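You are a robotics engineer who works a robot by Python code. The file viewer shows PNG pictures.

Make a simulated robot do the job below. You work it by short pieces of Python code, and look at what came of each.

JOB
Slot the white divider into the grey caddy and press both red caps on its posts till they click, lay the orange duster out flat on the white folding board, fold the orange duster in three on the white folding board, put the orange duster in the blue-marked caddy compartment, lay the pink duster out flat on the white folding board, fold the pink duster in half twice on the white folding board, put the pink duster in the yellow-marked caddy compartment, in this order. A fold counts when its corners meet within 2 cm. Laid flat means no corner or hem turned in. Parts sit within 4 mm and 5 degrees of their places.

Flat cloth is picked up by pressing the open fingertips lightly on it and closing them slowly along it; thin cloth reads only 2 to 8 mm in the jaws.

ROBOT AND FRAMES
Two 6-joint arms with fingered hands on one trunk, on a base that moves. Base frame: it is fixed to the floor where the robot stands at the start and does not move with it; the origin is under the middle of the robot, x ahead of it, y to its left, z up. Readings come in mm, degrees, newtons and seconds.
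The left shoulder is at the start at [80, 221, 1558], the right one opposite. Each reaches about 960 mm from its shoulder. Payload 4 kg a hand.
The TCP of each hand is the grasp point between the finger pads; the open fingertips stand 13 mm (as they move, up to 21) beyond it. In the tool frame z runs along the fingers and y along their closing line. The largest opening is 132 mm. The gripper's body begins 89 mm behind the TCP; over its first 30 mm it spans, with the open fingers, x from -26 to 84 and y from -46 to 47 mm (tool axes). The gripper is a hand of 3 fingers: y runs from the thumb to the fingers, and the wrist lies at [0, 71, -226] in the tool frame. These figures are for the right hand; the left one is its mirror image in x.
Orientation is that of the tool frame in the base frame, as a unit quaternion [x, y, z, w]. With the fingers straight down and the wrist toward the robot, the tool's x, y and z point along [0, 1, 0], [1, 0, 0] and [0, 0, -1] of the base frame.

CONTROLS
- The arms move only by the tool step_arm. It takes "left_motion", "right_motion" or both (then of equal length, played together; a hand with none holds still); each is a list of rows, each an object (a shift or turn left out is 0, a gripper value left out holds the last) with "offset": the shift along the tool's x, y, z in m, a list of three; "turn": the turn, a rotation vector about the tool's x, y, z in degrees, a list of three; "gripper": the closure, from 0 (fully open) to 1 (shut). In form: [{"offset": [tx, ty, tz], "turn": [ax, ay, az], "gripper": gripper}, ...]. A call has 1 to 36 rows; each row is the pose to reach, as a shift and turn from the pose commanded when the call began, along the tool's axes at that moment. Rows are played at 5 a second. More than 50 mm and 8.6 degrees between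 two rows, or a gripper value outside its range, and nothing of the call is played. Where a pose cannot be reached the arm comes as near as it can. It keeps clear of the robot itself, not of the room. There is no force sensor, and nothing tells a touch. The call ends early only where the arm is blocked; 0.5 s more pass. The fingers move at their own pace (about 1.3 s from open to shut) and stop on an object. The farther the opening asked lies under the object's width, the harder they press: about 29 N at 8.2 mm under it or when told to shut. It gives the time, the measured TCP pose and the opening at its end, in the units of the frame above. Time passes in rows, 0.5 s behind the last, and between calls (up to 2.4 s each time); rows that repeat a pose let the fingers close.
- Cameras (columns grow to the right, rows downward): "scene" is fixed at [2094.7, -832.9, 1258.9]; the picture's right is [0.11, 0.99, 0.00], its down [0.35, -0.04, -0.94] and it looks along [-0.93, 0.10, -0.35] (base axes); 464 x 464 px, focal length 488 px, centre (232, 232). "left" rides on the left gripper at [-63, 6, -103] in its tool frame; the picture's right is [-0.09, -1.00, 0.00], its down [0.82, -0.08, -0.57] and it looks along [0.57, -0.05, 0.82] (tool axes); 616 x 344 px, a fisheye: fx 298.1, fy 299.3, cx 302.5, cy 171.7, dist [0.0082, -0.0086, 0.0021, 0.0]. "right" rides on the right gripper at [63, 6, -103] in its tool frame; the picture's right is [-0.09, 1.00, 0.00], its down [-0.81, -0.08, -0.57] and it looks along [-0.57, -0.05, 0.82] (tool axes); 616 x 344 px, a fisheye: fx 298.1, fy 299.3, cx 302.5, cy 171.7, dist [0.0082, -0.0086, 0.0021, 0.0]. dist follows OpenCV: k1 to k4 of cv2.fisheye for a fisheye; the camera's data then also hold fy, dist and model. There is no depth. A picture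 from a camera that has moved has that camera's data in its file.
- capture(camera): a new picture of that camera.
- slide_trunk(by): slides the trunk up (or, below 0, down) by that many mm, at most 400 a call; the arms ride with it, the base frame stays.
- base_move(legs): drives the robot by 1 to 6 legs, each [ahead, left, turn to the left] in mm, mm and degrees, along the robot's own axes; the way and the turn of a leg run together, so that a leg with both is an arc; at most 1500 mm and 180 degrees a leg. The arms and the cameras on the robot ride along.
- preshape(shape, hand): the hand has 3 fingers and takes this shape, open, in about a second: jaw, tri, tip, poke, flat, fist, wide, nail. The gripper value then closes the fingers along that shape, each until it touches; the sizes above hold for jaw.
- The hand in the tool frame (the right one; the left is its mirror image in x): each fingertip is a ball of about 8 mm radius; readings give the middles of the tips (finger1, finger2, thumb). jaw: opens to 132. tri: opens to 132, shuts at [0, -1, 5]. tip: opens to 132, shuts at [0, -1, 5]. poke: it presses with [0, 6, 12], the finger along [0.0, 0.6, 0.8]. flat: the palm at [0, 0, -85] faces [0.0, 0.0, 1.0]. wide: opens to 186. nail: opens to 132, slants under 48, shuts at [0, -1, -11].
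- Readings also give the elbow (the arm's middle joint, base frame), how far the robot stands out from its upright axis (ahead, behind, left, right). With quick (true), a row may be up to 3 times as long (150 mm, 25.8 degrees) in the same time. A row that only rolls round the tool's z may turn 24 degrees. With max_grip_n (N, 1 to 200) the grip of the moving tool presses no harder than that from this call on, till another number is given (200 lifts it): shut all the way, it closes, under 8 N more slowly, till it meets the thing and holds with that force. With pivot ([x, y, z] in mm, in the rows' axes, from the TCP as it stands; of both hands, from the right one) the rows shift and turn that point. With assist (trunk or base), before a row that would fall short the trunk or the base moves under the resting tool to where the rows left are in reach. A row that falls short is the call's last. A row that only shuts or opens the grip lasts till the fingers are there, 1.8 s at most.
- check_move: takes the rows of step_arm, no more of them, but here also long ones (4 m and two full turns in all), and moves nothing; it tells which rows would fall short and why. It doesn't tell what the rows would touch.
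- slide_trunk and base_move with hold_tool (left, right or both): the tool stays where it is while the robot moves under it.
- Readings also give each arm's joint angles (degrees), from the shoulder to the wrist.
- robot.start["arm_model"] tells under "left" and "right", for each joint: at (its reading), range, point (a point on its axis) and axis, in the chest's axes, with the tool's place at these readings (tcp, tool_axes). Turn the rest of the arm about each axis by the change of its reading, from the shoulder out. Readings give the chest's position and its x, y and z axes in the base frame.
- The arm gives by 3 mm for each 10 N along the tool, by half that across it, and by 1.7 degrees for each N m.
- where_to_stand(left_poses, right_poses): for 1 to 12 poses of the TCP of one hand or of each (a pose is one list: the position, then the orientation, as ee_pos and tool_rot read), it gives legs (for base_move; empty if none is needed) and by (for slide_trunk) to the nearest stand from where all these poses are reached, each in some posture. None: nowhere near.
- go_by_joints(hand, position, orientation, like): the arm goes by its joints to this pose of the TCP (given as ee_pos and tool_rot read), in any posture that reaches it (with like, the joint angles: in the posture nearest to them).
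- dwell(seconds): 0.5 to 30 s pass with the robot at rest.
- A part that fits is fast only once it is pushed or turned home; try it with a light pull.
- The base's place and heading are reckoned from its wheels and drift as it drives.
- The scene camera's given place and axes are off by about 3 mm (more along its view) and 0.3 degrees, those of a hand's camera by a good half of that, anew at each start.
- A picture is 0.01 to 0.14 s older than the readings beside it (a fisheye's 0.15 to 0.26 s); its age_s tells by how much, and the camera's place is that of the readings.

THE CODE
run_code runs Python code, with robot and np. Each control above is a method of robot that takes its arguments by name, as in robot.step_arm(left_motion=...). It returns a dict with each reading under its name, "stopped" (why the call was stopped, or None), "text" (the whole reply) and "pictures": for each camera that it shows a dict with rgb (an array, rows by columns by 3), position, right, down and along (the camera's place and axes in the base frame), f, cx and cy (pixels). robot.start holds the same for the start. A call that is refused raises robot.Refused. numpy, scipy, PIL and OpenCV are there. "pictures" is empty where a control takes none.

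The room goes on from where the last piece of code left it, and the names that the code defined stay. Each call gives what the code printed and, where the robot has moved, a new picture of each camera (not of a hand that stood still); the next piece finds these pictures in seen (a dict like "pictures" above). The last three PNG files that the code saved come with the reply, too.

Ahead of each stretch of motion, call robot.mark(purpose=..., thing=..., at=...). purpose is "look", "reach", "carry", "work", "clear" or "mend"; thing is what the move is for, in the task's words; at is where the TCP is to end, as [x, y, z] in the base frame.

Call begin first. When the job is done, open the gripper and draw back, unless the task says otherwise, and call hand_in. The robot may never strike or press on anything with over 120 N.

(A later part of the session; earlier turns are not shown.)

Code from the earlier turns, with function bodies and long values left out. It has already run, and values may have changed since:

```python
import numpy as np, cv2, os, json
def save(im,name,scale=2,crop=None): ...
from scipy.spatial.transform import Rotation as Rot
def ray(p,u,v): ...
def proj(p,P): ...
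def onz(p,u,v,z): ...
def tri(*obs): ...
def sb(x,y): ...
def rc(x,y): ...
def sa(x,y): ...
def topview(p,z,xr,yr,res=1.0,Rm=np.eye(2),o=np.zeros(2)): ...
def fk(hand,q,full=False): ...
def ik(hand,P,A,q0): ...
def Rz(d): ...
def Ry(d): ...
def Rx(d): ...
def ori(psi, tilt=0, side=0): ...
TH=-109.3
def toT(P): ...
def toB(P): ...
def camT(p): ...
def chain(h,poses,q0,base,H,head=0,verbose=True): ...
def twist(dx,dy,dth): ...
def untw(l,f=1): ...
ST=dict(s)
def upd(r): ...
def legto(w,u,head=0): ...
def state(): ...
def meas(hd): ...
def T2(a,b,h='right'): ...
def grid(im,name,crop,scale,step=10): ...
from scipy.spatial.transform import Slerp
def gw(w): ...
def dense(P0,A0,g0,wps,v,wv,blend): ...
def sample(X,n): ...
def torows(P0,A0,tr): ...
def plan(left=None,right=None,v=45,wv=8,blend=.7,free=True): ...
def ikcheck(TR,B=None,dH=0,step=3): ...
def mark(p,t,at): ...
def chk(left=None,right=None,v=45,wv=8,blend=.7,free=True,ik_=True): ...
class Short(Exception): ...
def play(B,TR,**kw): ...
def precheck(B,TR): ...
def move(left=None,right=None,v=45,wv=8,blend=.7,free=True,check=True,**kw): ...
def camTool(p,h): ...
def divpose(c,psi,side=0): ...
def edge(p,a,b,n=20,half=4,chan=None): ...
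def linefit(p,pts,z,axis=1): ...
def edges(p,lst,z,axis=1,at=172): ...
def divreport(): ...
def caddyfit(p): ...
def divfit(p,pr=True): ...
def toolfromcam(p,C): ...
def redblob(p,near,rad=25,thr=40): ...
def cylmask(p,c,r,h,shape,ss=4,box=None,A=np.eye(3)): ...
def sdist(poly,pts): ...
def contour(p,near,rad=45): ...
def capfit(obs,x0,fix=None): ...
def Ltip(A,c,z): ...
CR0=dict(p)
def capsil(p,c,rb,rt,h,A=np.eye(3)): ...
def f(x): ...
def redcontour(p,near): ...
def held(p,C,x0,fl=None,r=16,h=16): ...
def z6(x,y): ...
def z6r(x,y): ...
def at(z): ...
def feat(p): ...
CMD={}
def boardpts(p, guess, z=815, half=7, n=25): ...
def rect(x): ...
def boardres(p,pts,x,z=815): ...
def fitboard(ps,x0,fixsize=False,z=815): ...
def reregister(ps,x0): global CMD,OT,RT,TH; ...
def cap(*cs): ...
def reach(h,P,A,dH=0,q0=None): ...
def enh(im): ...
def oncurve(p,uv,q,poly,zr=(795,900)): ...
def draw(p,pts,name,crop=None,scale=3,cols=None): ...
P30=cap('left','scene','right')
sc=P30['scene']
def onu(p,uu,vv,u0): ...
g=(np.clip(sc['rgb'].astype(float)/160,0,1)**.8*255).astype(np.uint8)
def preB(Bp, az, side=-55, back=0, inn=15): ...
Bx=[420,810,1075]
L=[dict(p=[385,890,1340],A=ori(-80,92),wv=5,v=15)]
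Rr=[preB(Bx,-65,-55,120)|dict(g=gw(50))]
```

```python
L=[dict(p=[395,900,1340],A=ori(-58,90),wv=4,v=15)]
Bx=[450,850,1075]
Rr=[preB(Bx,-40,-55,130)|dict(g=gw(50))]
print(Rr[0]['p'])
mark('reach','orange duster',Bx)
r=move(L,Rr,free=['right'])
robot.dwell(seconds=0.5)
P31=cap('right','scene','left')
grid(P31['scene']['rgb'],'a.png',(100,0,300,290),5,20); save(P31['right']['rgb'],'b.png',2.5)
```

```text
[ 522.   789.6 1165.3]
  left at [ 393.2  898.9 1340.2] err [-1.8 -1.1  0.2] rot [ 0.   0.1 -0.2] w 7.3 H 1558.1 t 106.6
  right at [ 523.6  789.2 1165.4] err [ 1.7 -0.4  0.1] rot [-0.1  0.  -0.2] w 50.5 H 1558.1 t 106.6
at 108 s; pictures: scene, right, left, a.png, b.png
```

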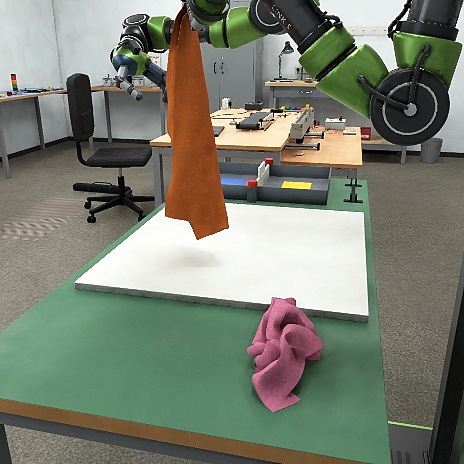

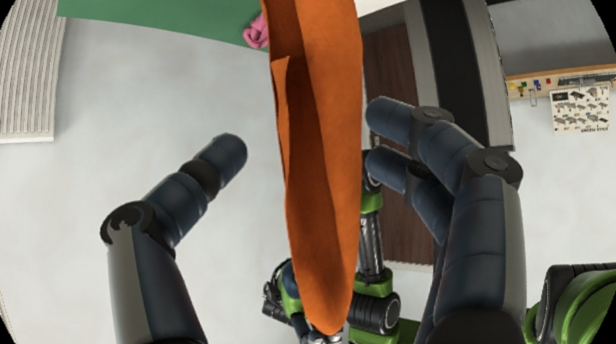

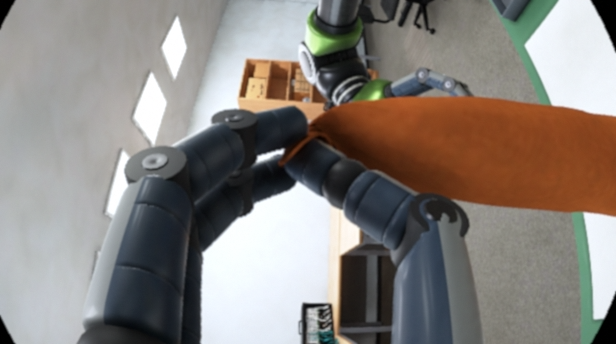

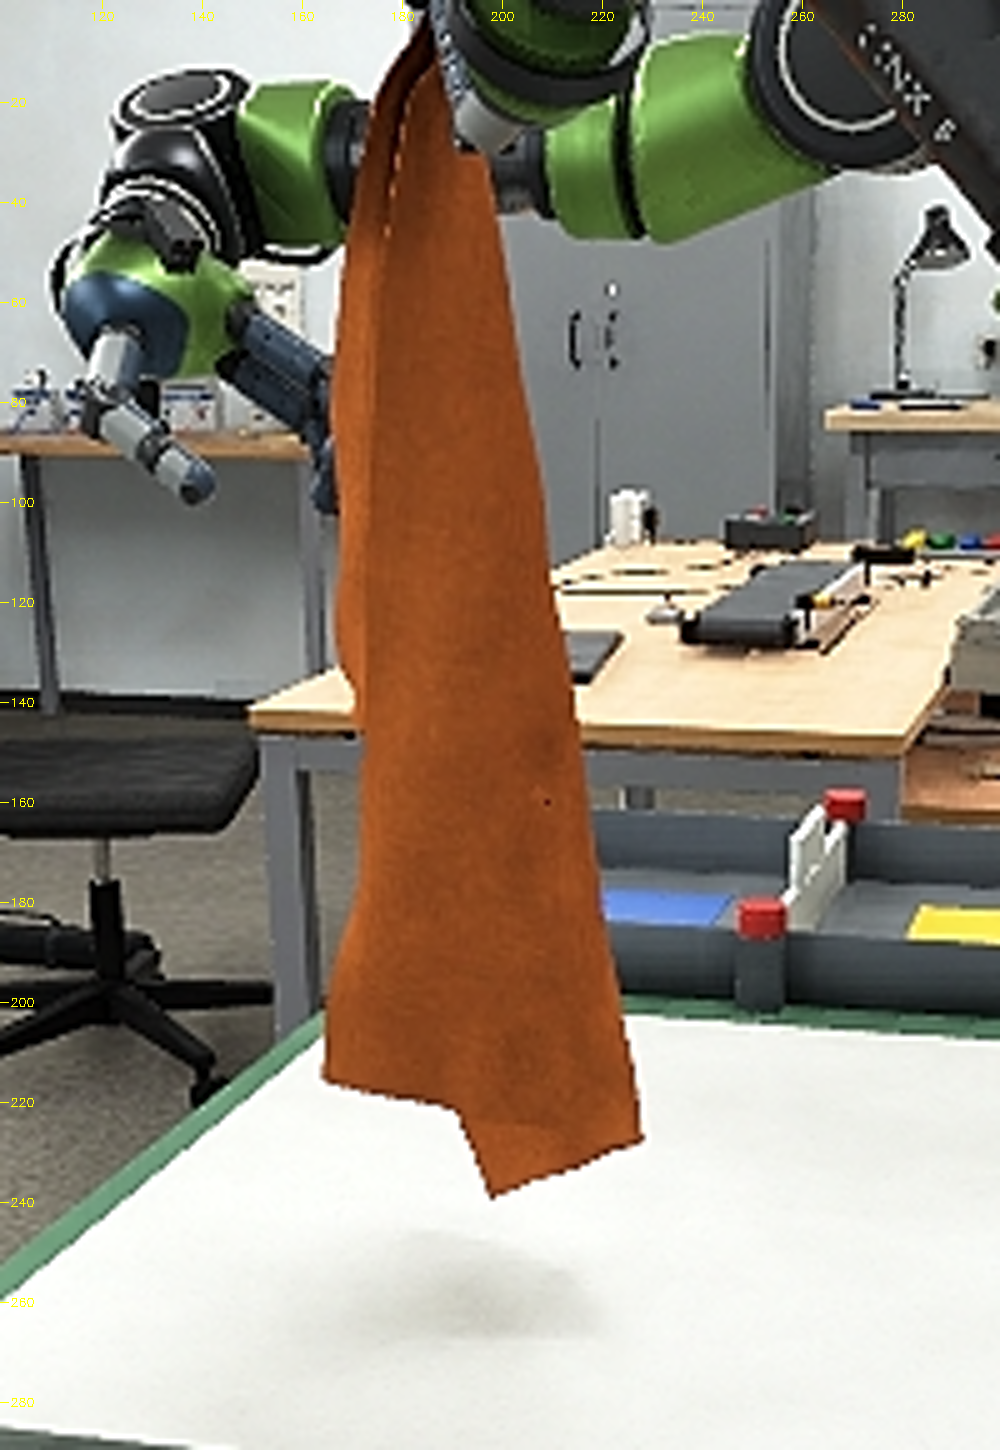

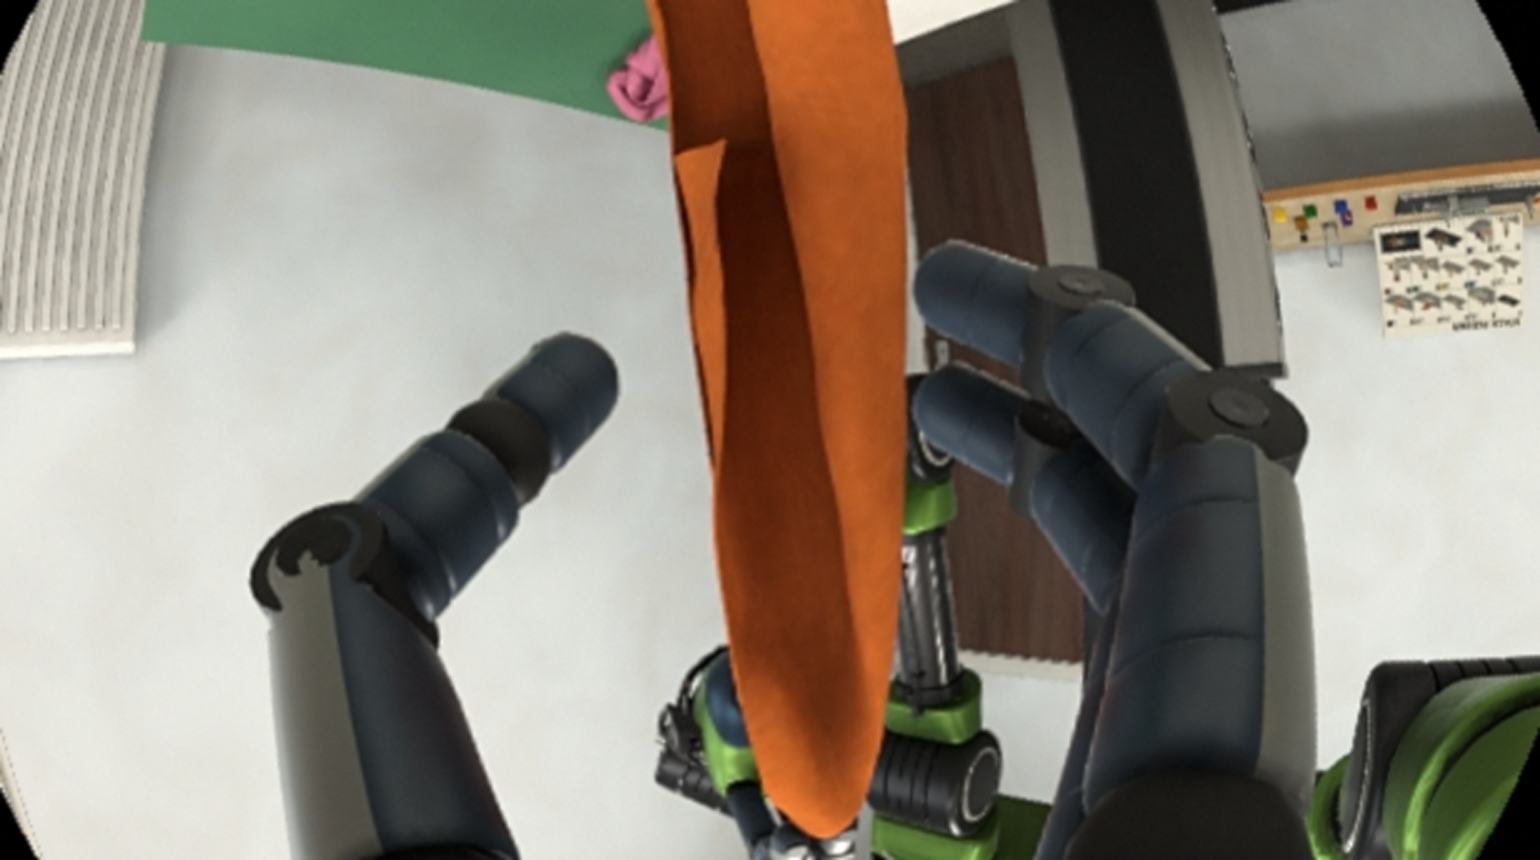

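```python
P32=cap('right','scene')
p=P32['right']; sc=P32['scene']
grid(enh(p['rgb']),'a.png',(240,0,380,220),6,10)
g=(np.clip(sc['rgb'].astype(float)/160,0,1)**.8*255).astype(np.uint8)
grid(g,'b.png',(150,60,240,250),7,10)
Ap=meas('left')[0]
for uv in((290,56),(270.5,61),(288,100),(290,150),(276,112),(310,60)):
    o,d=ray(p,*uv); print(uv)
    for t in (190,210,230,250,270,290):
        X=o+d*t; print('   ',t,X,'r %.0f'%np.linalg.norm(X-Ap),proj(sc,X))
```

```text
(290, 56)
    190 [ 484.1  830.1 1099.4] r 266 [162.7 127.8]
    210 [ 470.8  842.9 1091.8] r 266 [166.5 132.4]
    230 [ 457.6  855.8 1084.1] r 268 [170.4 137.2]
    250 [ 444.3  868.6 1076.5] r 270 [174.5 142.1]
    270 [ 431.   881.5 1068.9] r 274 [178.6 147.1]
    290 [ 417.7  894.3 1061.2] r 280 [182.8 152.2]
(270.5, 61)
    190 [ 492.4  839.2 1101.5] r 265 [157.5 127.3]
    210 [ 480.   853.  1094.1] r 265 [160.8 131.9]
    230 [ 467.6  866.8 1086.7] r 266 [164.1 136.7]
    250 [ 455.1  880.7 1079.3] r 269 [167.5 141.5]
    270 [ 442.7  894.5 1071.9] r 273 [171.  146.5]
    290 [ 430.3  908.3 1064.5] r 278 [174.7 151.7]
(288, 100)
    190 [ 480.2  838.5 1125.7] r 239 [162.4 116. ]
    210 [ 466.5  852.2 1120.8] r 236 [166.2 119.3]
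    230 [ 452.9  865.9 1116. ] r 234 [170.2 122.8]
    250 [ 439.2  879.7 1111.1] r 234 [174.3 126.3]
    270 [ 425.5  893.4 1106.2] r 236 [178.5 129.9]
    290 [ 411.8  907.2 1101.4] r 240 [182.9 133.7]
(290, 150)
    190 [ 477.4  842.9 1157. ] r 209 [162.1 101.2]
    210 [ 463.4  857.1 1155.4] r 202 [166.1 102.8]
    230 [ 449.4  871.3 1153.8] r 197 [170.1 104.4]
    250 [ 435.4  885.5 1152.2] r 193 [174.3 106.1]
    270 [ 421.4  899.7 1150.7] r 192 [178.6 107.9]
    290 [ 407.5  913.9 1149.1] r 192 [183.  109.7]
(276, 112)
    190 [ 485.   845.2 1132.5] r 233 [159.  113.1]
    210 [ 471.8  859.6 1128.4] r 229 [162.5 116.1]
    230 [ 458.6  874.1 1124.2] r 227 [166.1 119.2]
    250 [ 445.4  888.5 1120.1] r 226 [169.8 122.3]
    270 [ 432.2  903.  1116. ] r 228 [173.6 125.6]
    290 [ 419.   917.4 1111.8] r 231 [177.5 129. ]
(310, 60)
    190 [ 475.   821.9 1102.7] r 263 [167.9 125.9]
    210 [ 460.7  833.9 1095.4] r 262 [172.3 130.3]
    230 [ 446.5  845.9 1088.1] r 263 [176.8 134.8]
    250 [ 432.2  857.9 1080.8] r 265 [181.5 139.4]
    270 [ 418.   869.9 1073.6] r 269 [186.2 144.1]
    290 [ 403.7  881.9 1066.3] r 275 [191.1 148.9]
at 108 s; pictures: a.png, b.png
```

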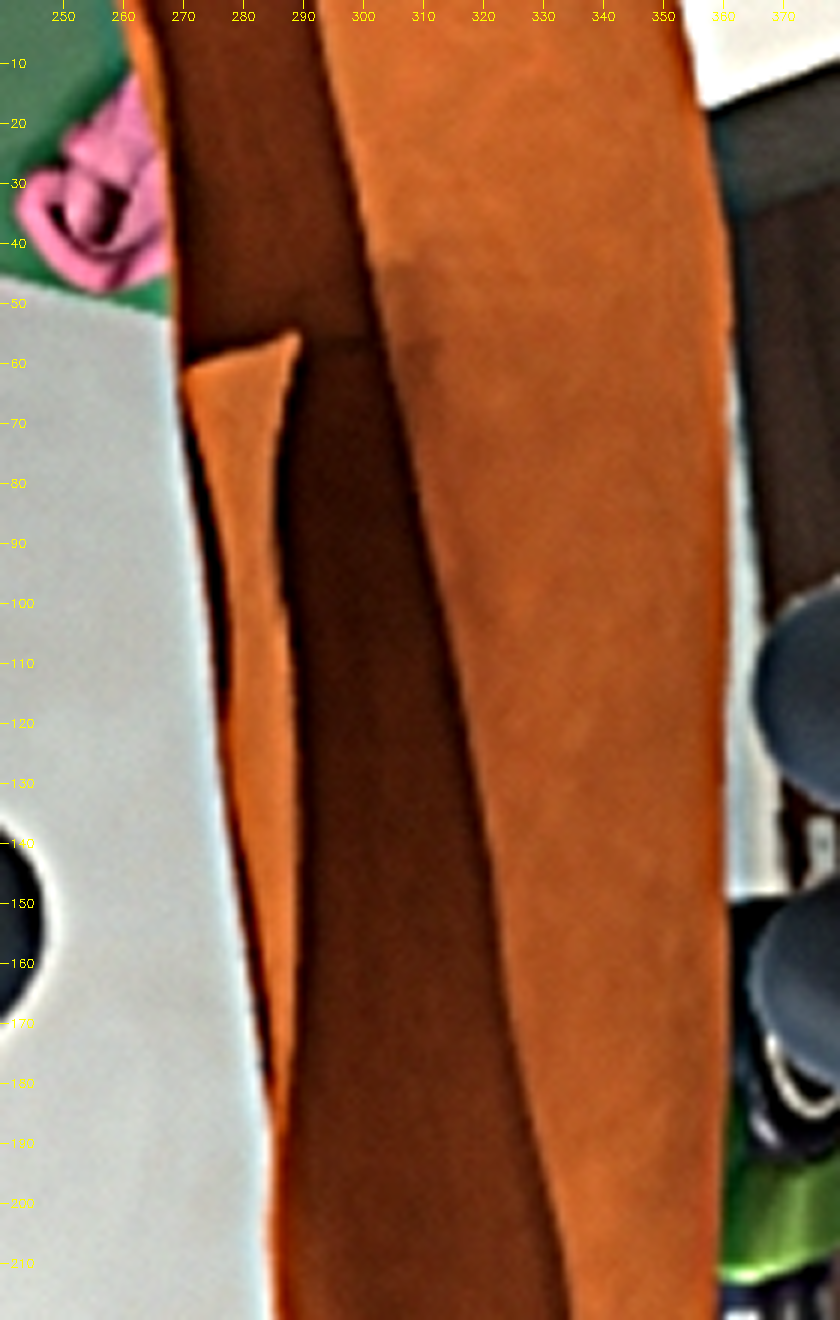

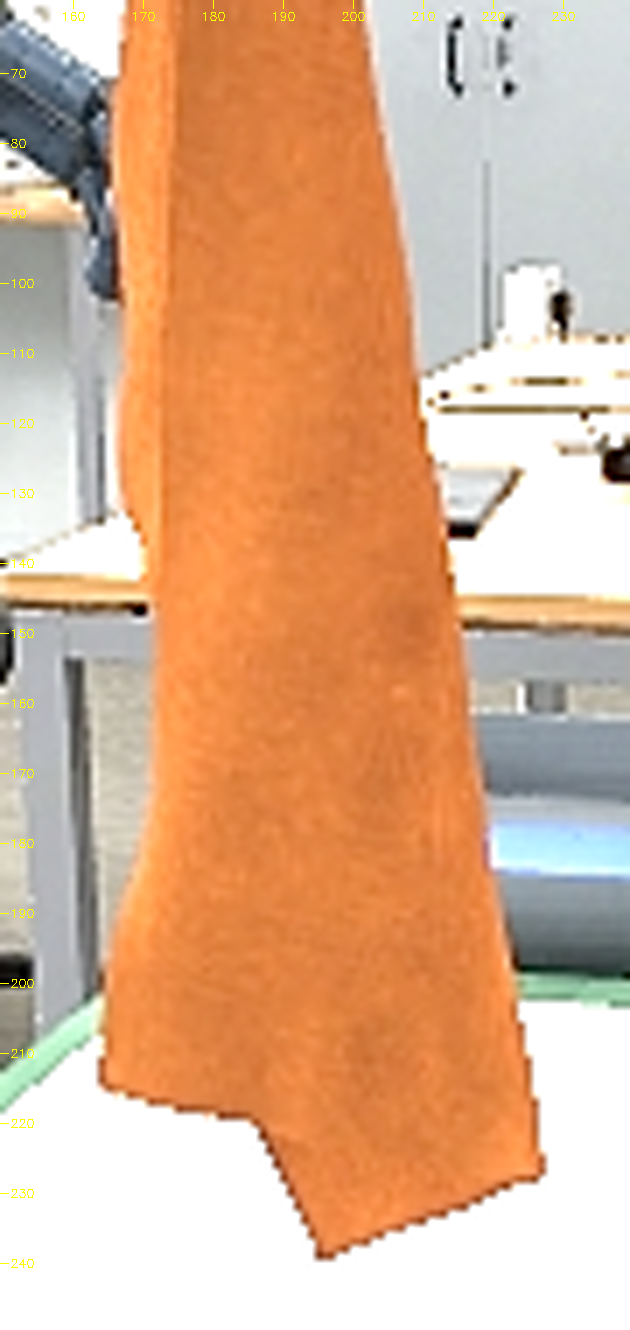

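```python
AG=ori(-136,0,-55); G=np.array([464,856,1104.])
print(reach('right',G,AG),reach('right',G-55*AG[:,2],AG))
r=move(right=[dict(p=G-58*AG[:,2],A=AG,g=gw(32),v=25)],free=False)
P33=cap('right','scene'); p=P33['right']
Bv=np.array([470,843.5,1091.4])
draw(p,[G,Bv],'a.png',(180,0,440,260),5)
print(tri((P32['right'],290,56),(P32['scene'],167,132)))
g=(np.clip(P33['scene']['rgb'].astype(float)/160,0,1)**.8*255).astype(np.uint8)
grid(g,'b.png',(120,60,220,170),8,10)
```

```text
([-2.0, 32.0, 0.0, 59.0, 64.0, -87.0, 159.0], 0.0) ([1.0, 39.0, 0.0, 54.0, 64.0, -90.0, 158.0], 0.0)
  right at [ 497.7  821.7 1138.2] err [ 0.7 -0.1  0.9] rot [-0.4  0.1  0.2] w 31.2 H 1558.1 t 109.5
(array([ 470.4,  842.6, 1092.3]), [0.7, 0.7])
at 110 s; pictures: scene, right, a.png, b.png
```

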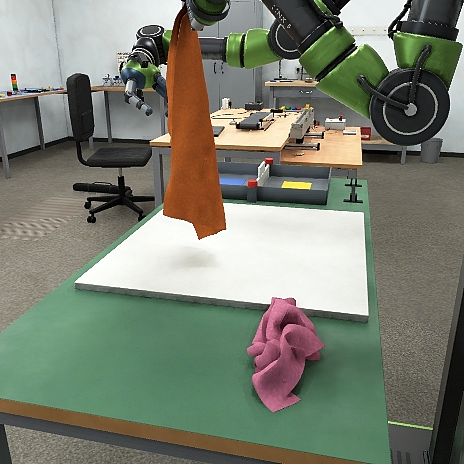

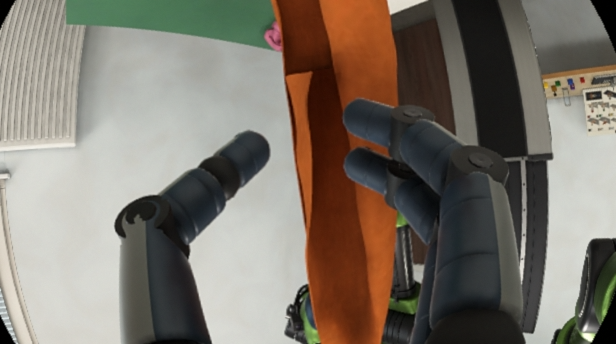

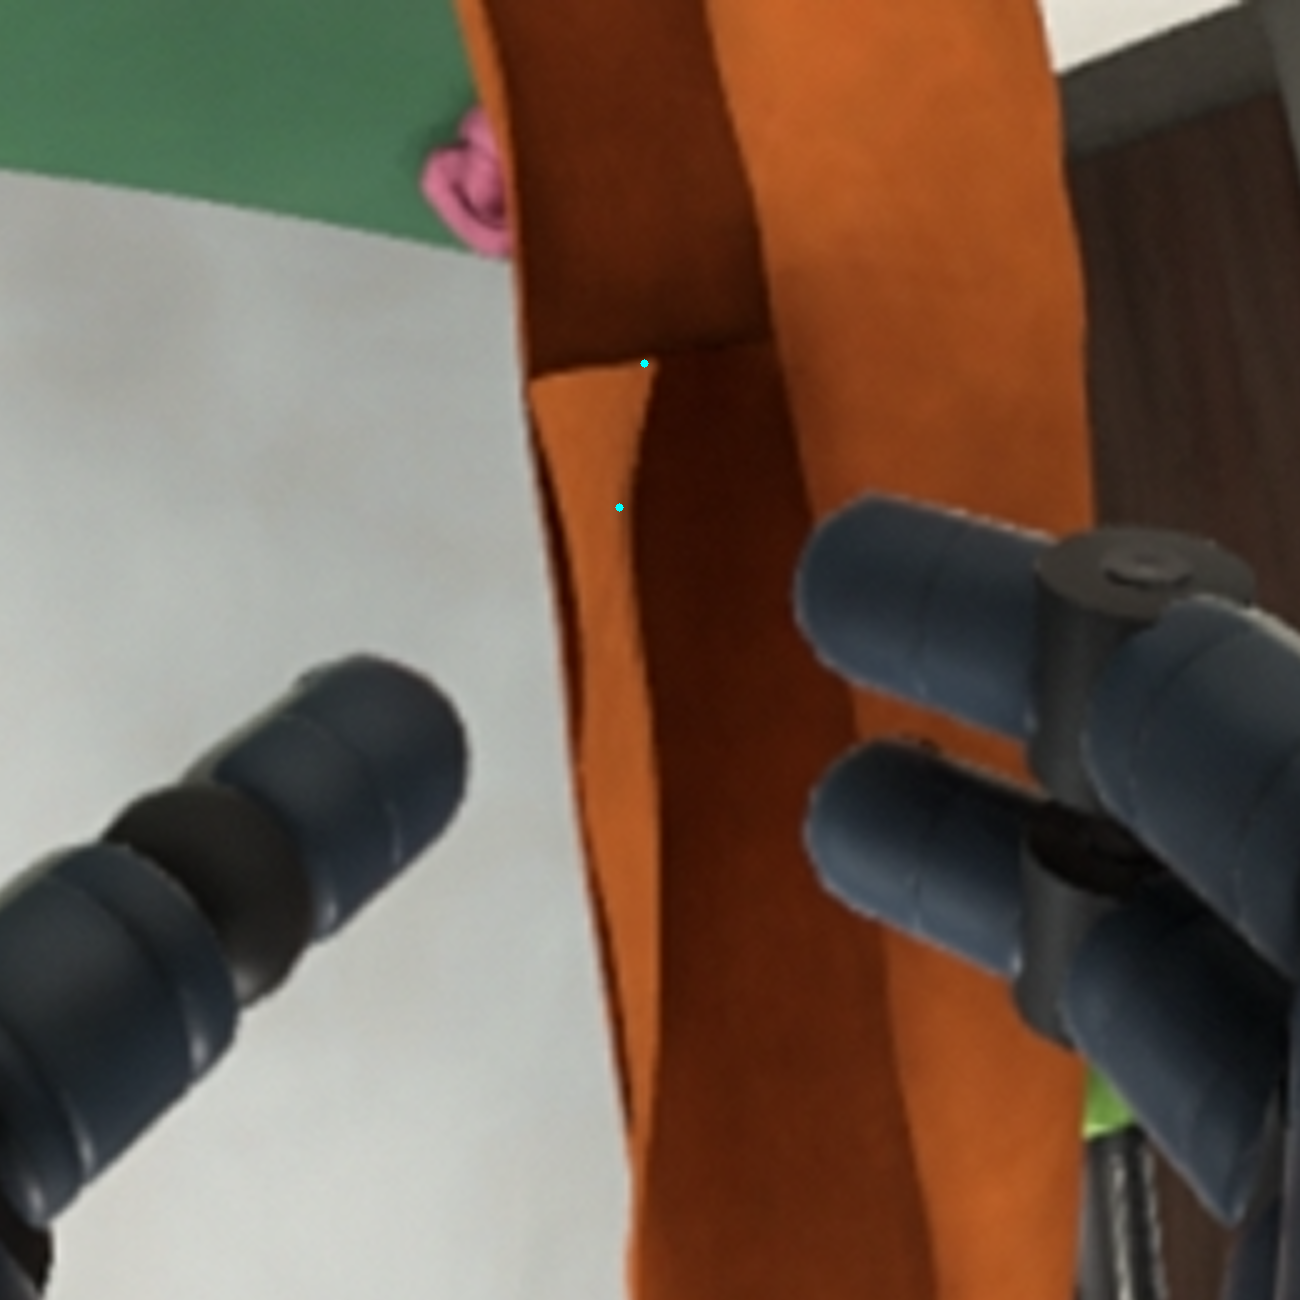

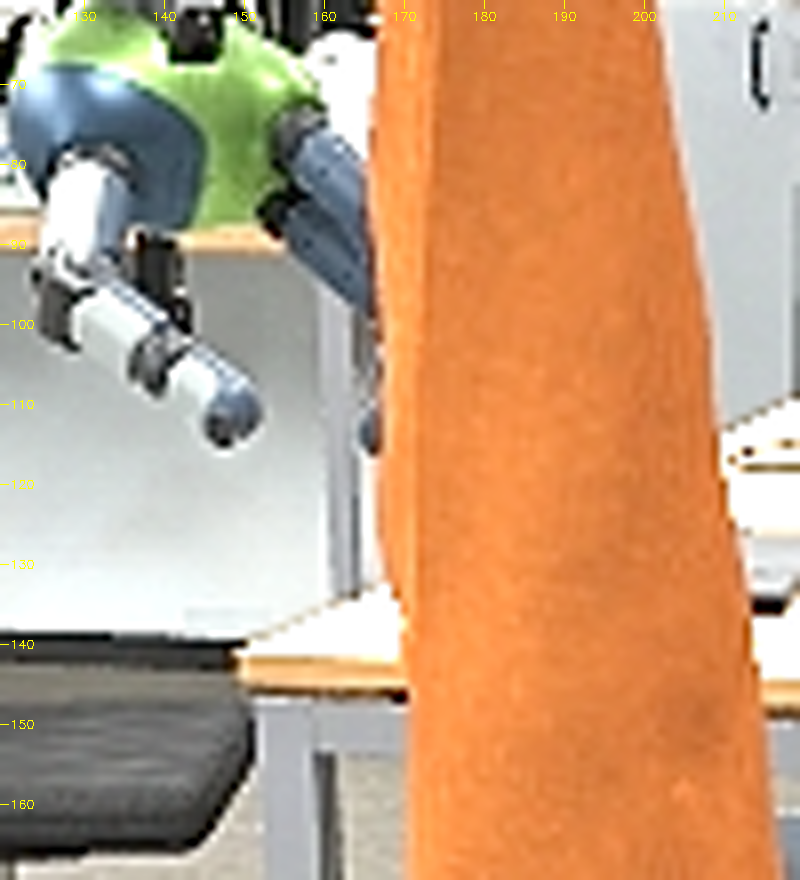

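```python
Pg=G-4*AG[:,1]-1*AG[:,0]-2*AG[:,2]
r=move(right=[dict(p=Pg,v=13)],free=False,blend=.4)
P34=cap('right','scene')
save(P34['right']['rgb'],'a.png',5,(180,0,440,260))
```

```text
right at [ 468.6  857.8 1107.2] err [ 1.  -0.2  1.2] rot [-0.4  0.   0.2] w 31.6 H 1558.1 t 112.5
at 113 s; pictures: scene, right, a.png
```

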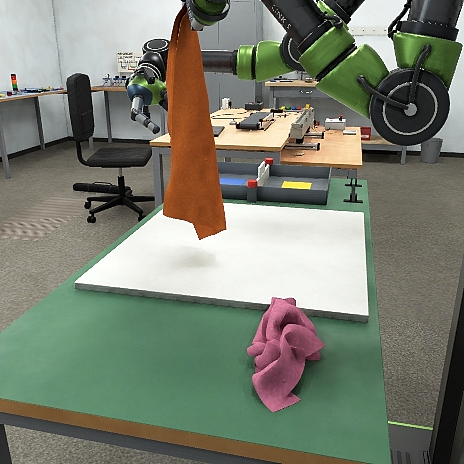

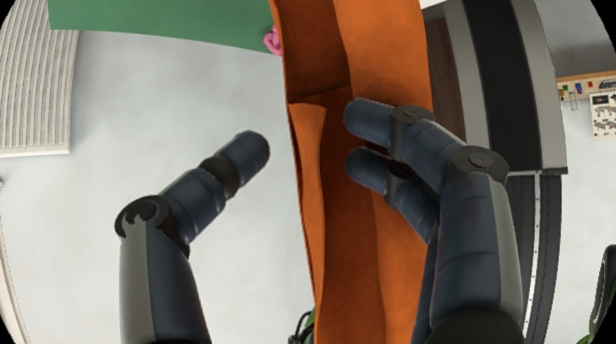

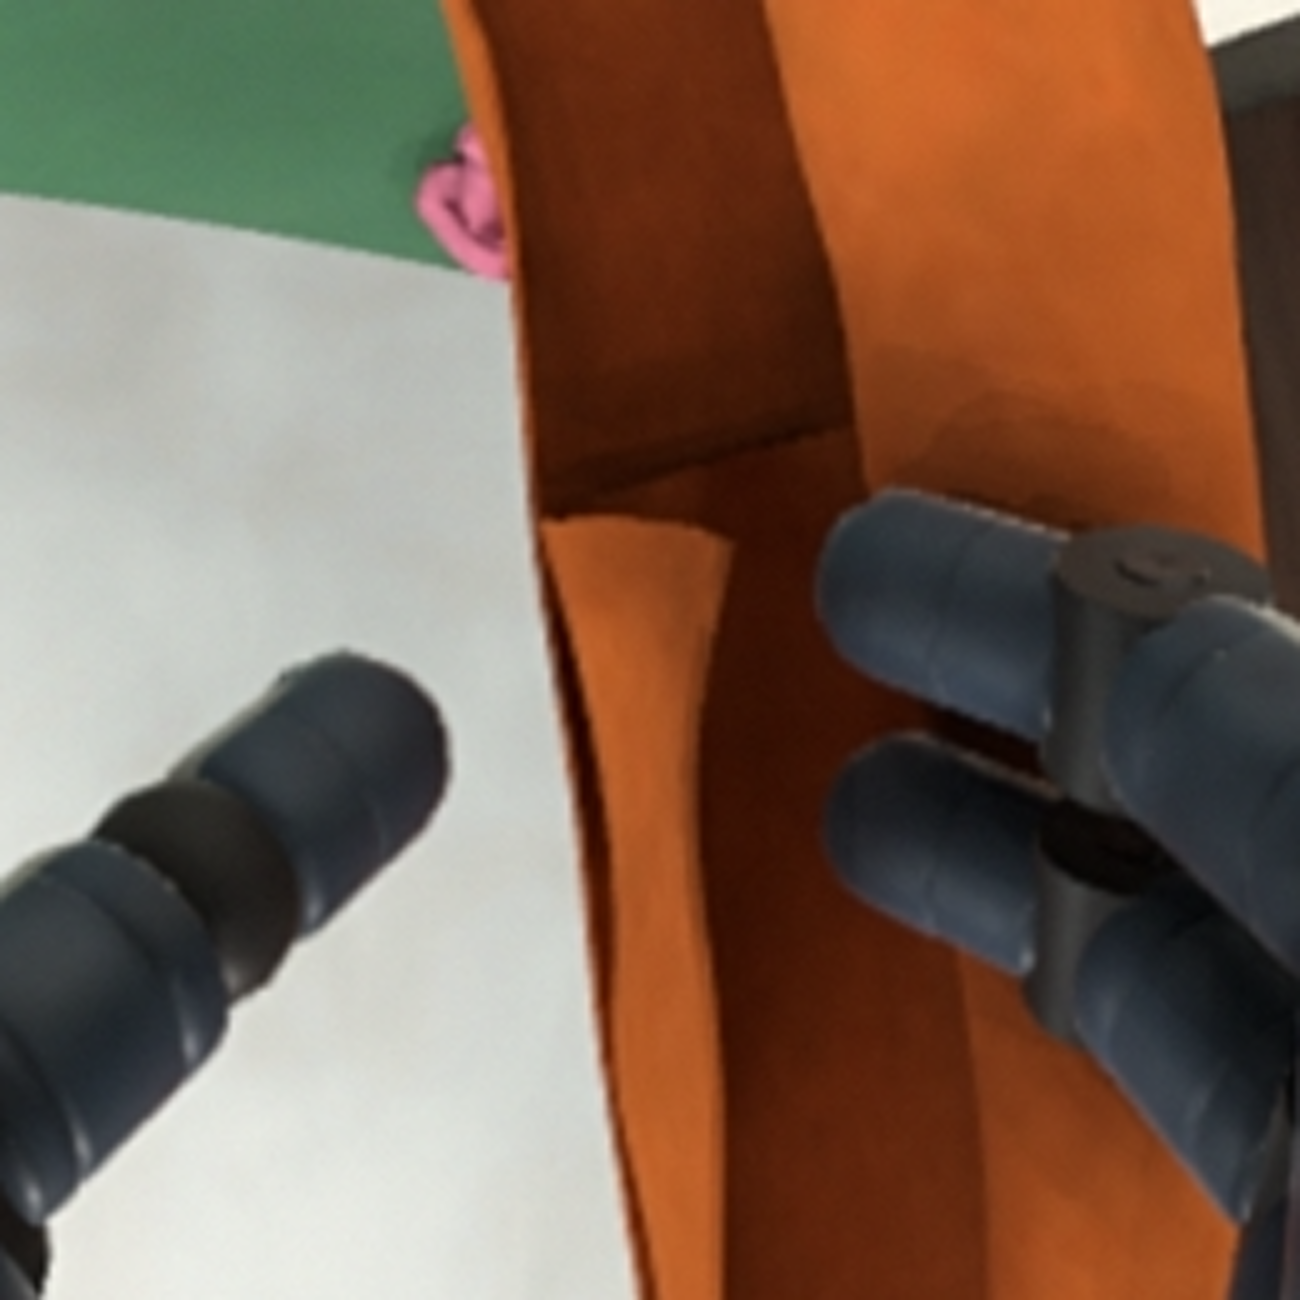

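```python
X,res=tri((P32['right'],290,55.7),(P33['right'],311.3,72.3),(P34['right'],326.3,108.3)); P,A=toolfromcam(P34['right'],CR0); print(X,res,(X-P)@A)
X2,res=tri((P32['right'],270.5,61),(P33['right'],285.5,76),(P34['right'],288,104)); print(X2,res,(X2-P)@A)
print((np.array(meas('left')[0])-P)@A)
```

```text
[ 467.8  844.7 1090.5] [0.8, 1.0, 0.2] [20.1 11.6  0.9]
[ 456.7  879.6 1080. ] [0.5, 0.3, 0.8] [ 9.8 -4.7 33.7]
[-236.    28.2  -68.7]
at 113 s; pictures: none, as the robot has not moved
```

```python
Pc,Ac=CMD['right']
r=move(right=[dict(p=Pc+8*Ac[:,2]-1*Ac[:,0],n=2),dict(g=gw(10),gv=.06),dict(g=1,gv=.04),dict(n=2)],blend=0.2,free=False)
P35=cap('right','scene'); print(ST['right_fingertips'])
save(P35['right']['rgb'],'a.png',5,(180,0,440,260))
```

```text
right at [ 463.6  862.1 1103.1] err [ 0.9 -1.1  0.9] rot [-0.4  0.   0.2] w 4.7 H 1558.1 t 116.5
[[12.7, 4.0, 3.3], [-12.0, 6.6, 3.3], [0.0, -5.7, 0.7]]
at 117 s; pictures: scene, right, a.png
```

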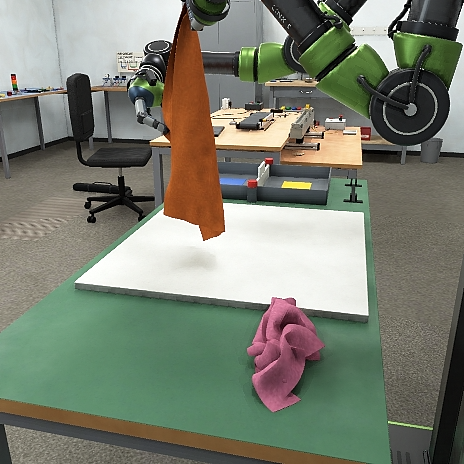

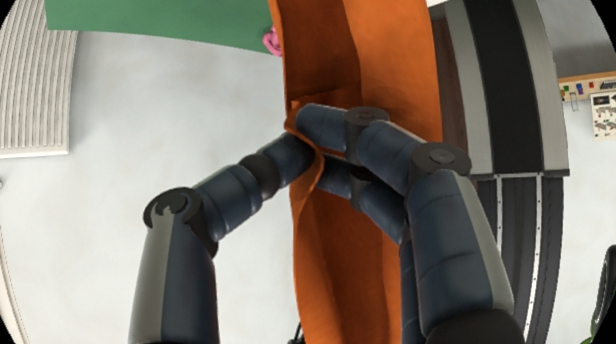

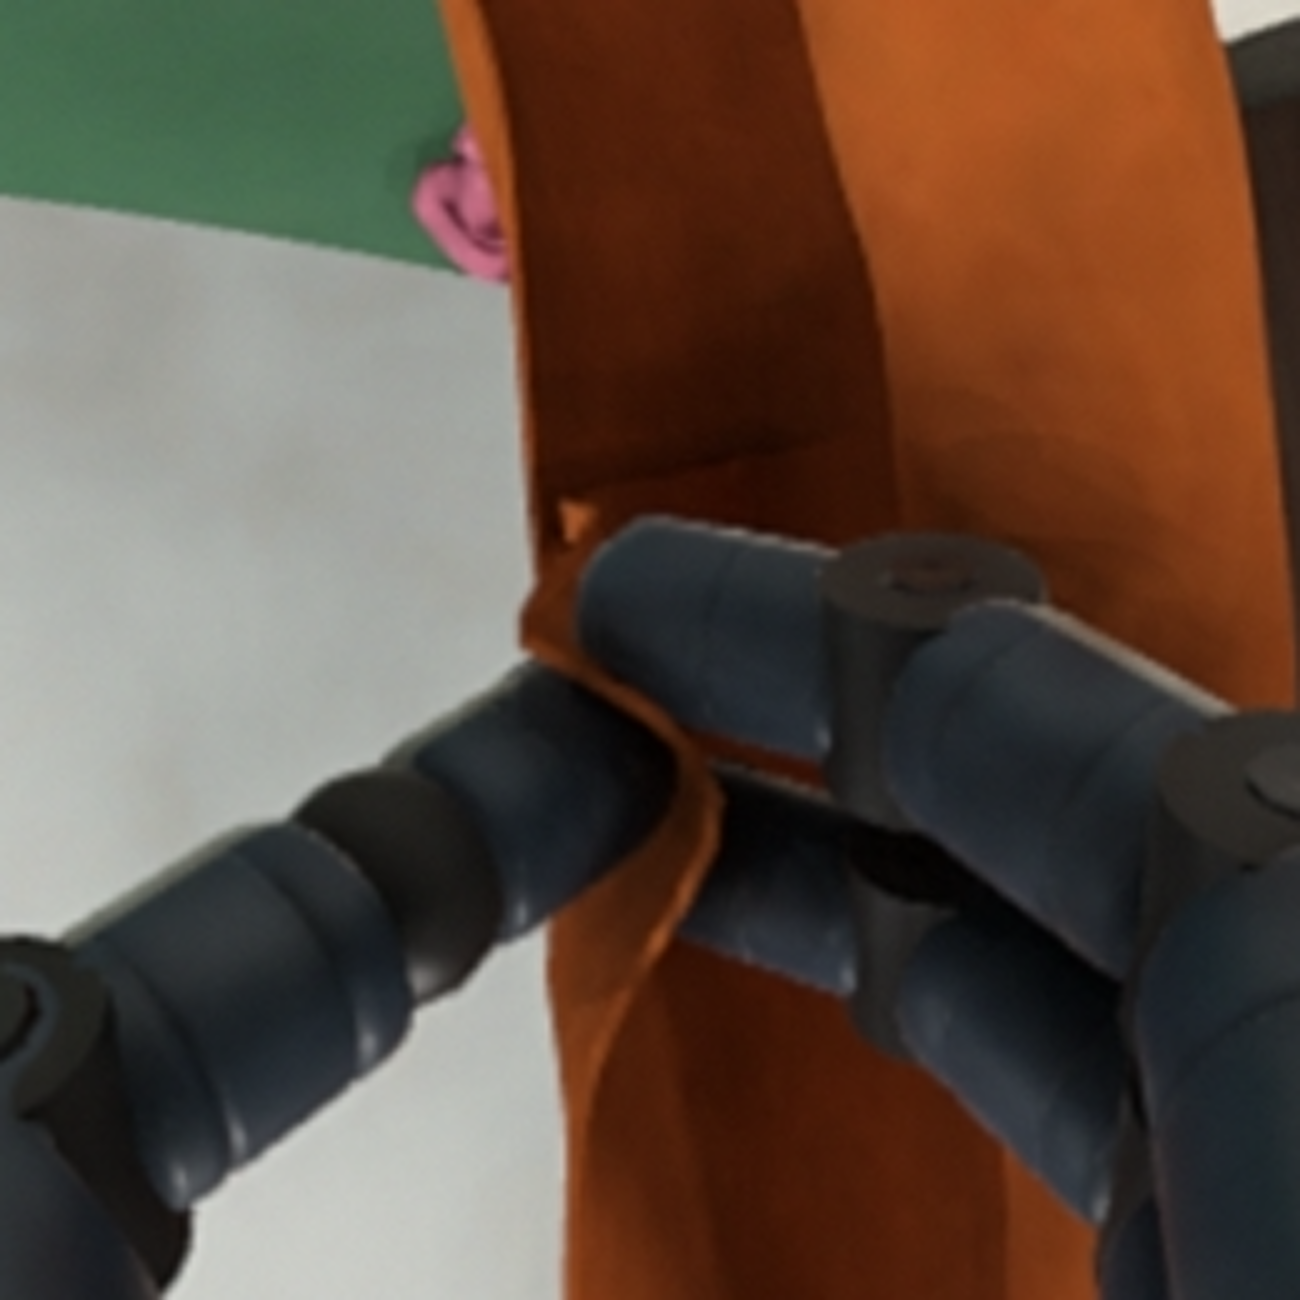

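```python
def slerpA(A0,A1,t): return Slerp([0,1],Rot.from_matrix([A0,A1]))(t).as_matrix()
Pl,Al=CMD['left']; Pr,Ar=CMD['right']
def twohand(Pl1,Al1,Pr1,Ar1,n=8,rows=22,dip=8):
    Pl,Al=CMD['left']; Pr,Ar=CMD['right']; d0=Pr-Pl; d1=np.array(Pr1,float)-Pl1; L=[];Rr=[]
    for t in np.arange(1,n+1)/n:
        d=d0/np.linalg.norm(d0)*(1-t)+d1/np.linalg.norm(d1)*t; d=d/np.linalg.norm(d)*(np.linalg.norm(d0)*(1-t)+np.linalg.norm(d1)*t-dip*np.sin(np.pi*t))
        m=(Pl+Pr)/2*(1-t)+(np.array(Pl1)+Pr1)/2*t
        L.append(dict(p=m-d/2,A=slerpA(Al,Al1,t),n=rows/n)); Rr.append(dict(p=m+d/2,A=slerpA(Ar,Ar1,t),n=rows/n))
    return L,Rr
L,Rr=twohand(np.array([520,863,1275.]),ori(-172,0),np.array([520,615,1275.]),ori(-160,0,0))
B,TR=plan(L,Rr,free=False)
for h in TR:
    q=ST[h+'_joint angles']
    for P,A,g in TR[h][2::3]:
        q,e=reach(h,P,A,q0=q); print(h,P,q,e)
print(precheck(B,TR))
```

```text
left [ 403.8  899.  1341.1] [-0.0, 9.0, 0.0, 132.0, 40.0, -108.0, -45.0] 0.0
left [ 418.   899.  1340.4] [-1.0, 17.0, 0.0, 126.0, 34.0, -115.0, -61.0] 1.8
left [ 433.3  900.6 1335.3] [-3.0, 22.0, 0.0, 121.0, 28.0, -115.0, -79.0] 14.6
left [ 450.1  901.4 1325.5] [-6.0, 28.0, 0.0, 115.0, 18.0, -115.0, -97.0] 18.6
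left [ 467.8  898.7 1312.1] [-10.0, 33.0, 0.0, 109.0, 7.0, -115.0, -114.0] 11.4
left [ 485.8  890.9 1297.8] [-16.0, 37.0, 0.0, 103.0, -5.0, -113.0, -130.0] 0.0
left [ 503.3  878.5 1285. ] [-21.0, 39.0, 0.0, 98.0, -14.0, -106.0, -144.0] 0.0
left [ 518.8  864.2 1275.7] [-26.0, 39.0, 0.0, 94.0, -21.0, -99.0, -155.0] 0.0
right [ 469.5  839.6 1110.3] [-1.0, 31.0, 0.0, 65.0, 60.0, -87.0, 161.0] 0.0
right [ 479.2  802.3 1125.1] [1.0, 30.0, 0.0, 73.0, 53.0, -90.0, 164.0] 0.0
right [ 487.7  763.5 1144.3] [4.0, 29.0, 0.0, 81.0, 47.0, -92.0, 165.0] 0.0
right [ 494.8  725.4 1168.3] [6.0, 29.0, 0.0, 87.0, 42.0, -95.0, 166.0] 0.0
right [ 500.9  690.8 1195.8] [7.0, 30.0, 0.0, 93.0, 36.0, -98.0, 166.0] 0.0
right [ 506.7  661.3 1224.2] [8.0, 31.0, 0.0, 98.0, 30.0, -100.0, 165.0] 0.0
right [ 513.   636.5 1251. ] [8.0, 32.0, 0.0, 102.0, 24.0, -101.0, 164.0] 0.0
right [ 519.5  616.6 1273.2] [7.0, 33.0, 0.0, 105.0, 18.0, -102.0, 162.0] 0.0
(False, 'left hand would fall short: row 7, 8, 9, 10, 11, 12, 13, 14, 15, 16, 17, 18, 19 (row 7: joint 5 at its end (1 is at the shoulder); short by 5.0 mm and 6.0 degrees; another posture of the arm reaches the last pose; with assist the robot looks for a place from which the rows are in reach)')
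at 119 s; pictures: scene
```

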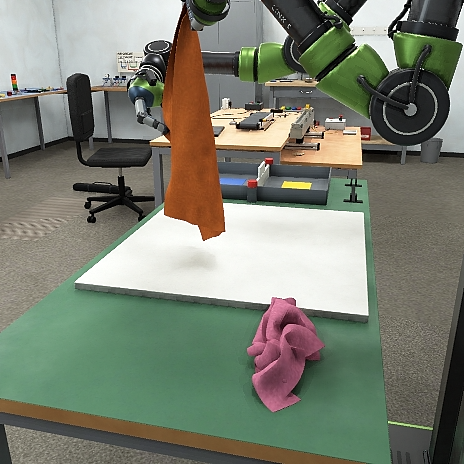

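```python
L,Rr=twohand(np.array([520,863,1275.]),ori(-172,0),np.array([520,615,1275.]),ori(-160,0,0))
for i,wp in enumerate(L): wp['A']=Ry(-17*np.sin(np.pi*(i+1)/8)**.8 if i<7 else 0)@wp['A']
mark('work','orange duster',[520,863,1275])
r=move(L,Rr,free=False)
robot.dwell(seconds=0.5)
P36=cap('right','scene','left'); print(ST['left_fingertips'],ST['right_fingertips'])
grid(P36['scene']['rgb'],'a.png',(60,0,300,290),5,20)
```

```text
left at [ 519.3  861.7 1273.6] err [-0.7 -1.3 -1.4] rot [ 0.  -0.1  0. ] w 6.1 H 1557.7 t 125.8
  right at [ 521.2  614.6 1274.8] err [ 1.2 -0.4 -0.2] rot [ 0.1  0.3 -0. ] w 4.6 H 1557.7 t 125.8
[[-12.5, 5.4, 1.9], [12.5, 6.1, 3.2], [0.1, -1.1, -2.1]] [[11.6, 3.0, 2.2], [-12.0, 6.6, 3.3], [0.0, -5.7, 0.7]]
at 127 s; pictures: scene, right, left, a.png
```

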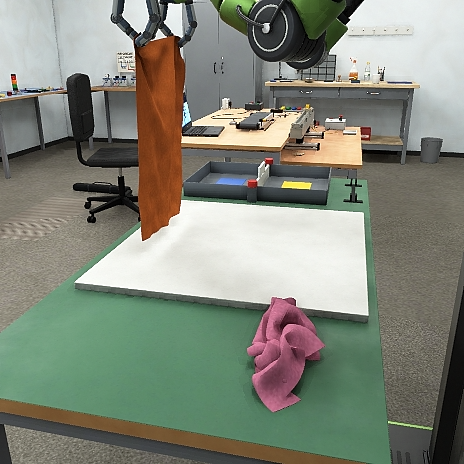

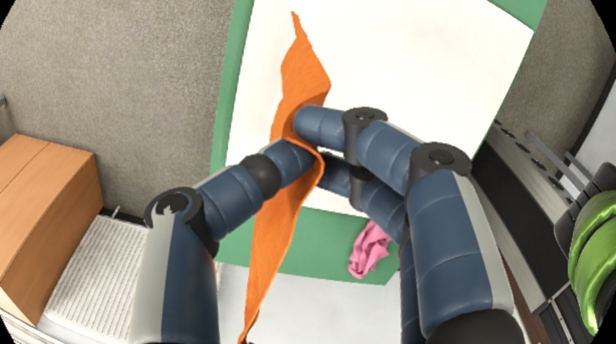

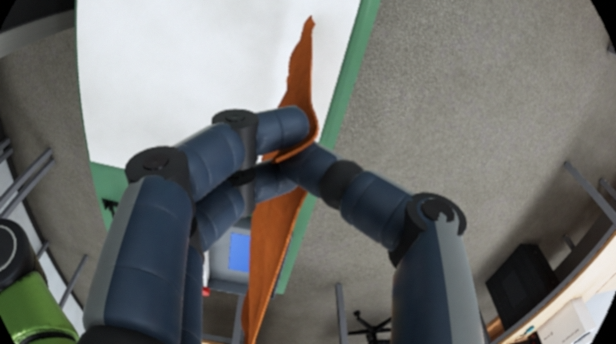

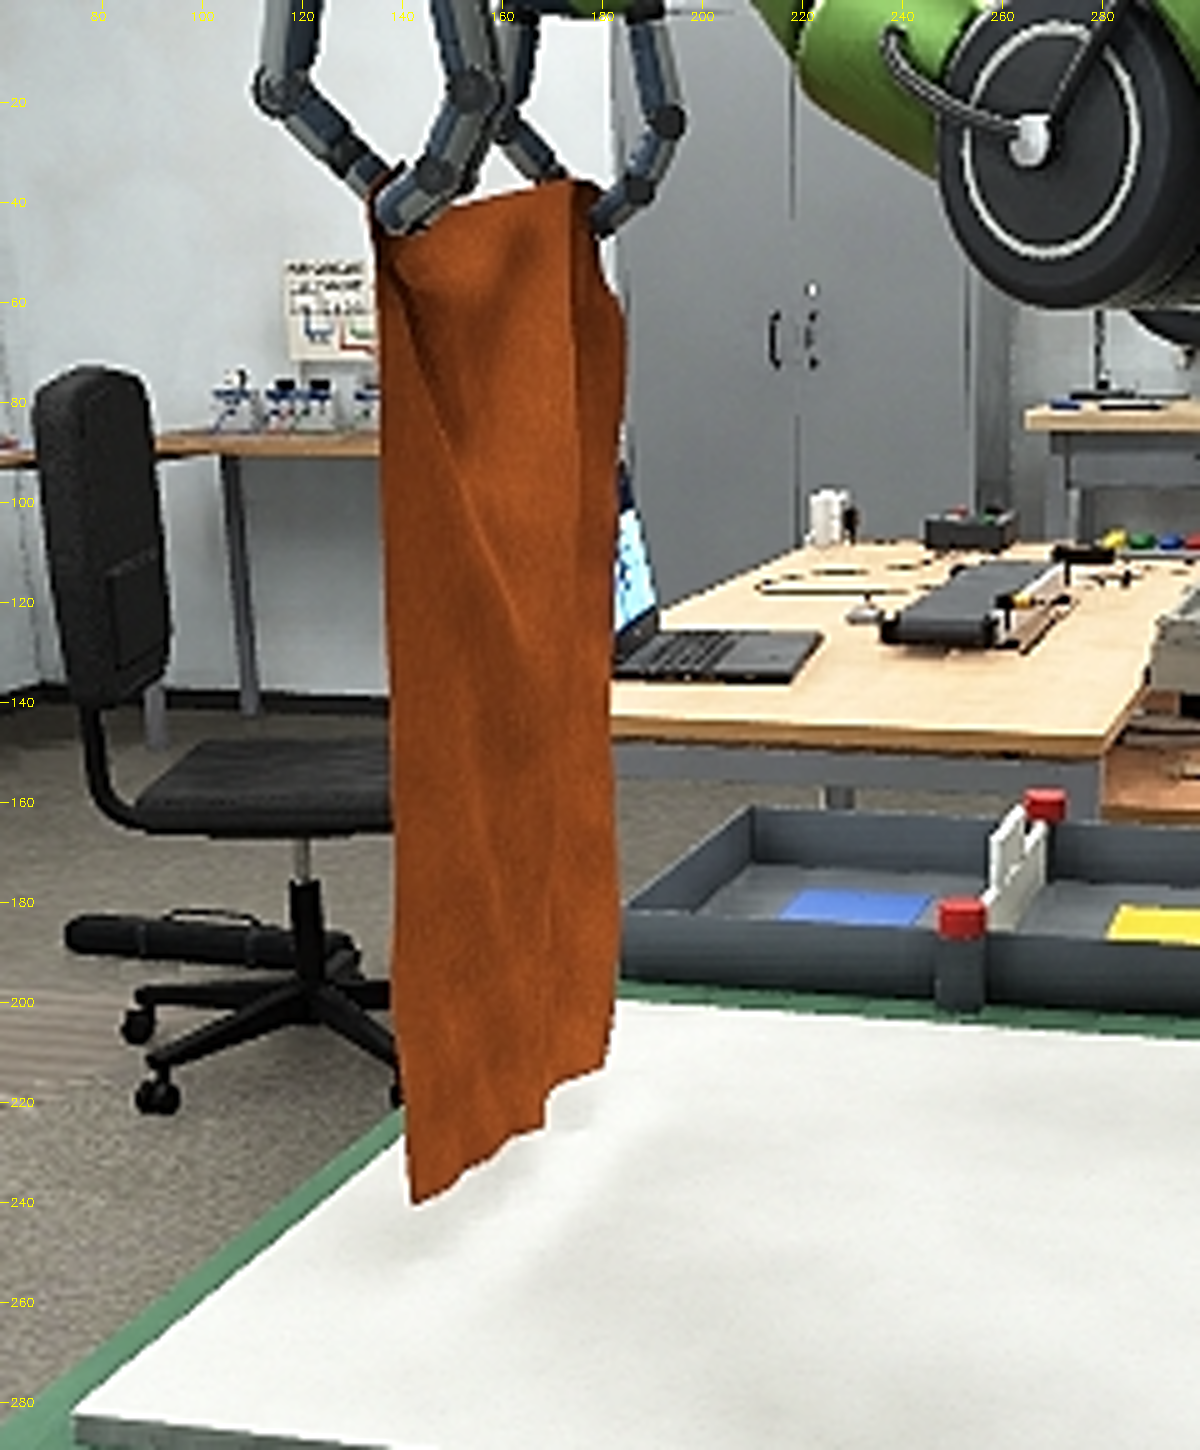

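```python
sc=P36['scene']; print(onu(sc,142,240.5,878),onu(sc,180.5,213,600))
def pair(w,z,AL,AR,uc=739,half=124.5,**k): return dict(p=[w,uc+half,z],A=AL,**k),dict(p=[w,uc-half,z],A=AR,**k)
wps=[pair(585,1258,ori(-172),ori(-160),v=16),pair(555,1232,ori(-172),ori(-160),v=16),pair(360,1045,ori(-172),ori(-158),v=28),pair(165,858,ori(-175),ori(-155),v=28),pair(108,836,ori(-175),ori(-155),v=15)]
L=[a for a,b in wps];Rr=[b for a,b in wps]
B,TR=plan(L,Rr,free=False); ikcheck(TR,step=4); print(precheck(B,TR))
```

```text
[529.1 878.  849.7] [532.6 600.  826.4]
left 33 rows; end q [-73. -17.   0.  92. -42. -70. -89.] short: []
right 33 rows; end q [ 40. -37.   0. 103.  45. -56.  93.] short: []
(False, "right hand would fall short: row 25, 26, 27, 28, 29, 30, 31, 32, 33 (row 25: the arm would meet the robot's body; short by 18.0 mm and 0.0 degrees; no clear posture reaches the last pose from here; it does with the base 100.0 mm ahead and 0.0 to the left; it does with the tool turned by [-15.0, -1.0, 0.0] degrees about the base axes; with assist the robot looks for a place from which the rows are in reach)")
at 127 s; pictures: scene
```

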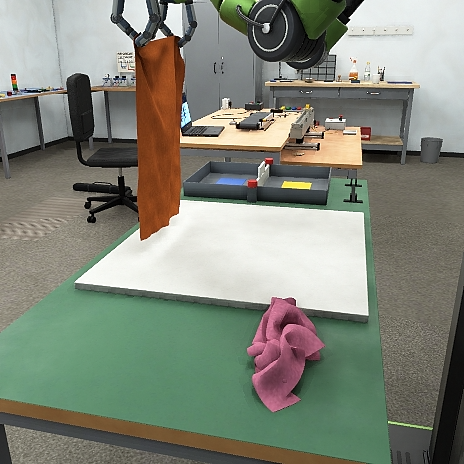

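```python
def emu(wb,ub,H,L,Rr,head=0):
    x,y,h=ST['robot x, y, heading']; b=toT([x,y,0]); hd=h-TH
    def tr(P,A):
        R=Rz(hd-head); Q=R@(np.array(P,float)-[wb,ub,0])+[b[0],b[1],ST['chest position'][2]-H]
        return Q,R@A,0.
    a={}
    for hn,w in(('left',L),('right',Rr)):
        if w: a[hn+'_motion']=[{k:v for k,v in row.items() if k!='gripper'} for row in torows(*meas(hn),[tr(wp['p'],wp['A']) for wp in w])]
    t=robot.check_move(**a)['text']; return ' | '.join(l[:170] for l in t.split('\n') if 'fingertips' not in l)
for wb,H in((-170,1500),(-200,1460),(-230,1430)):
    print(wb,H)
    lay=[pair(w,z,ori(-168),ori(-148)) for w,z in((585,1258),(360,1045),(250,940),(165,858),(108,836),(90,836),(90,900))]
    print('  lay',emu(wb,740,H,[a for a,b in lay],[b for a,b in lay]))
    f=[pair(w,z,ori(-168,t),ori(-148,t),half=120) for w,z,t in((300,1000,0),(110,828,0),(240,960,10),(370,840,25),(515,900,0),(515,828,0),(380,960,-10),(245,840,-20))]
    print('  fold',emu(wb,740,H,[a for a,b in f],[b for a,b in f]))
```

```text
-170 1500
  lay every row is in reach
  fold every row is in reach
-200 1460
  lay every row is in reach
  fold every row is in reach
-230 1430
  lay every row is in reach
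  fold every row is in reach
at 127 s; pictures: scene
```

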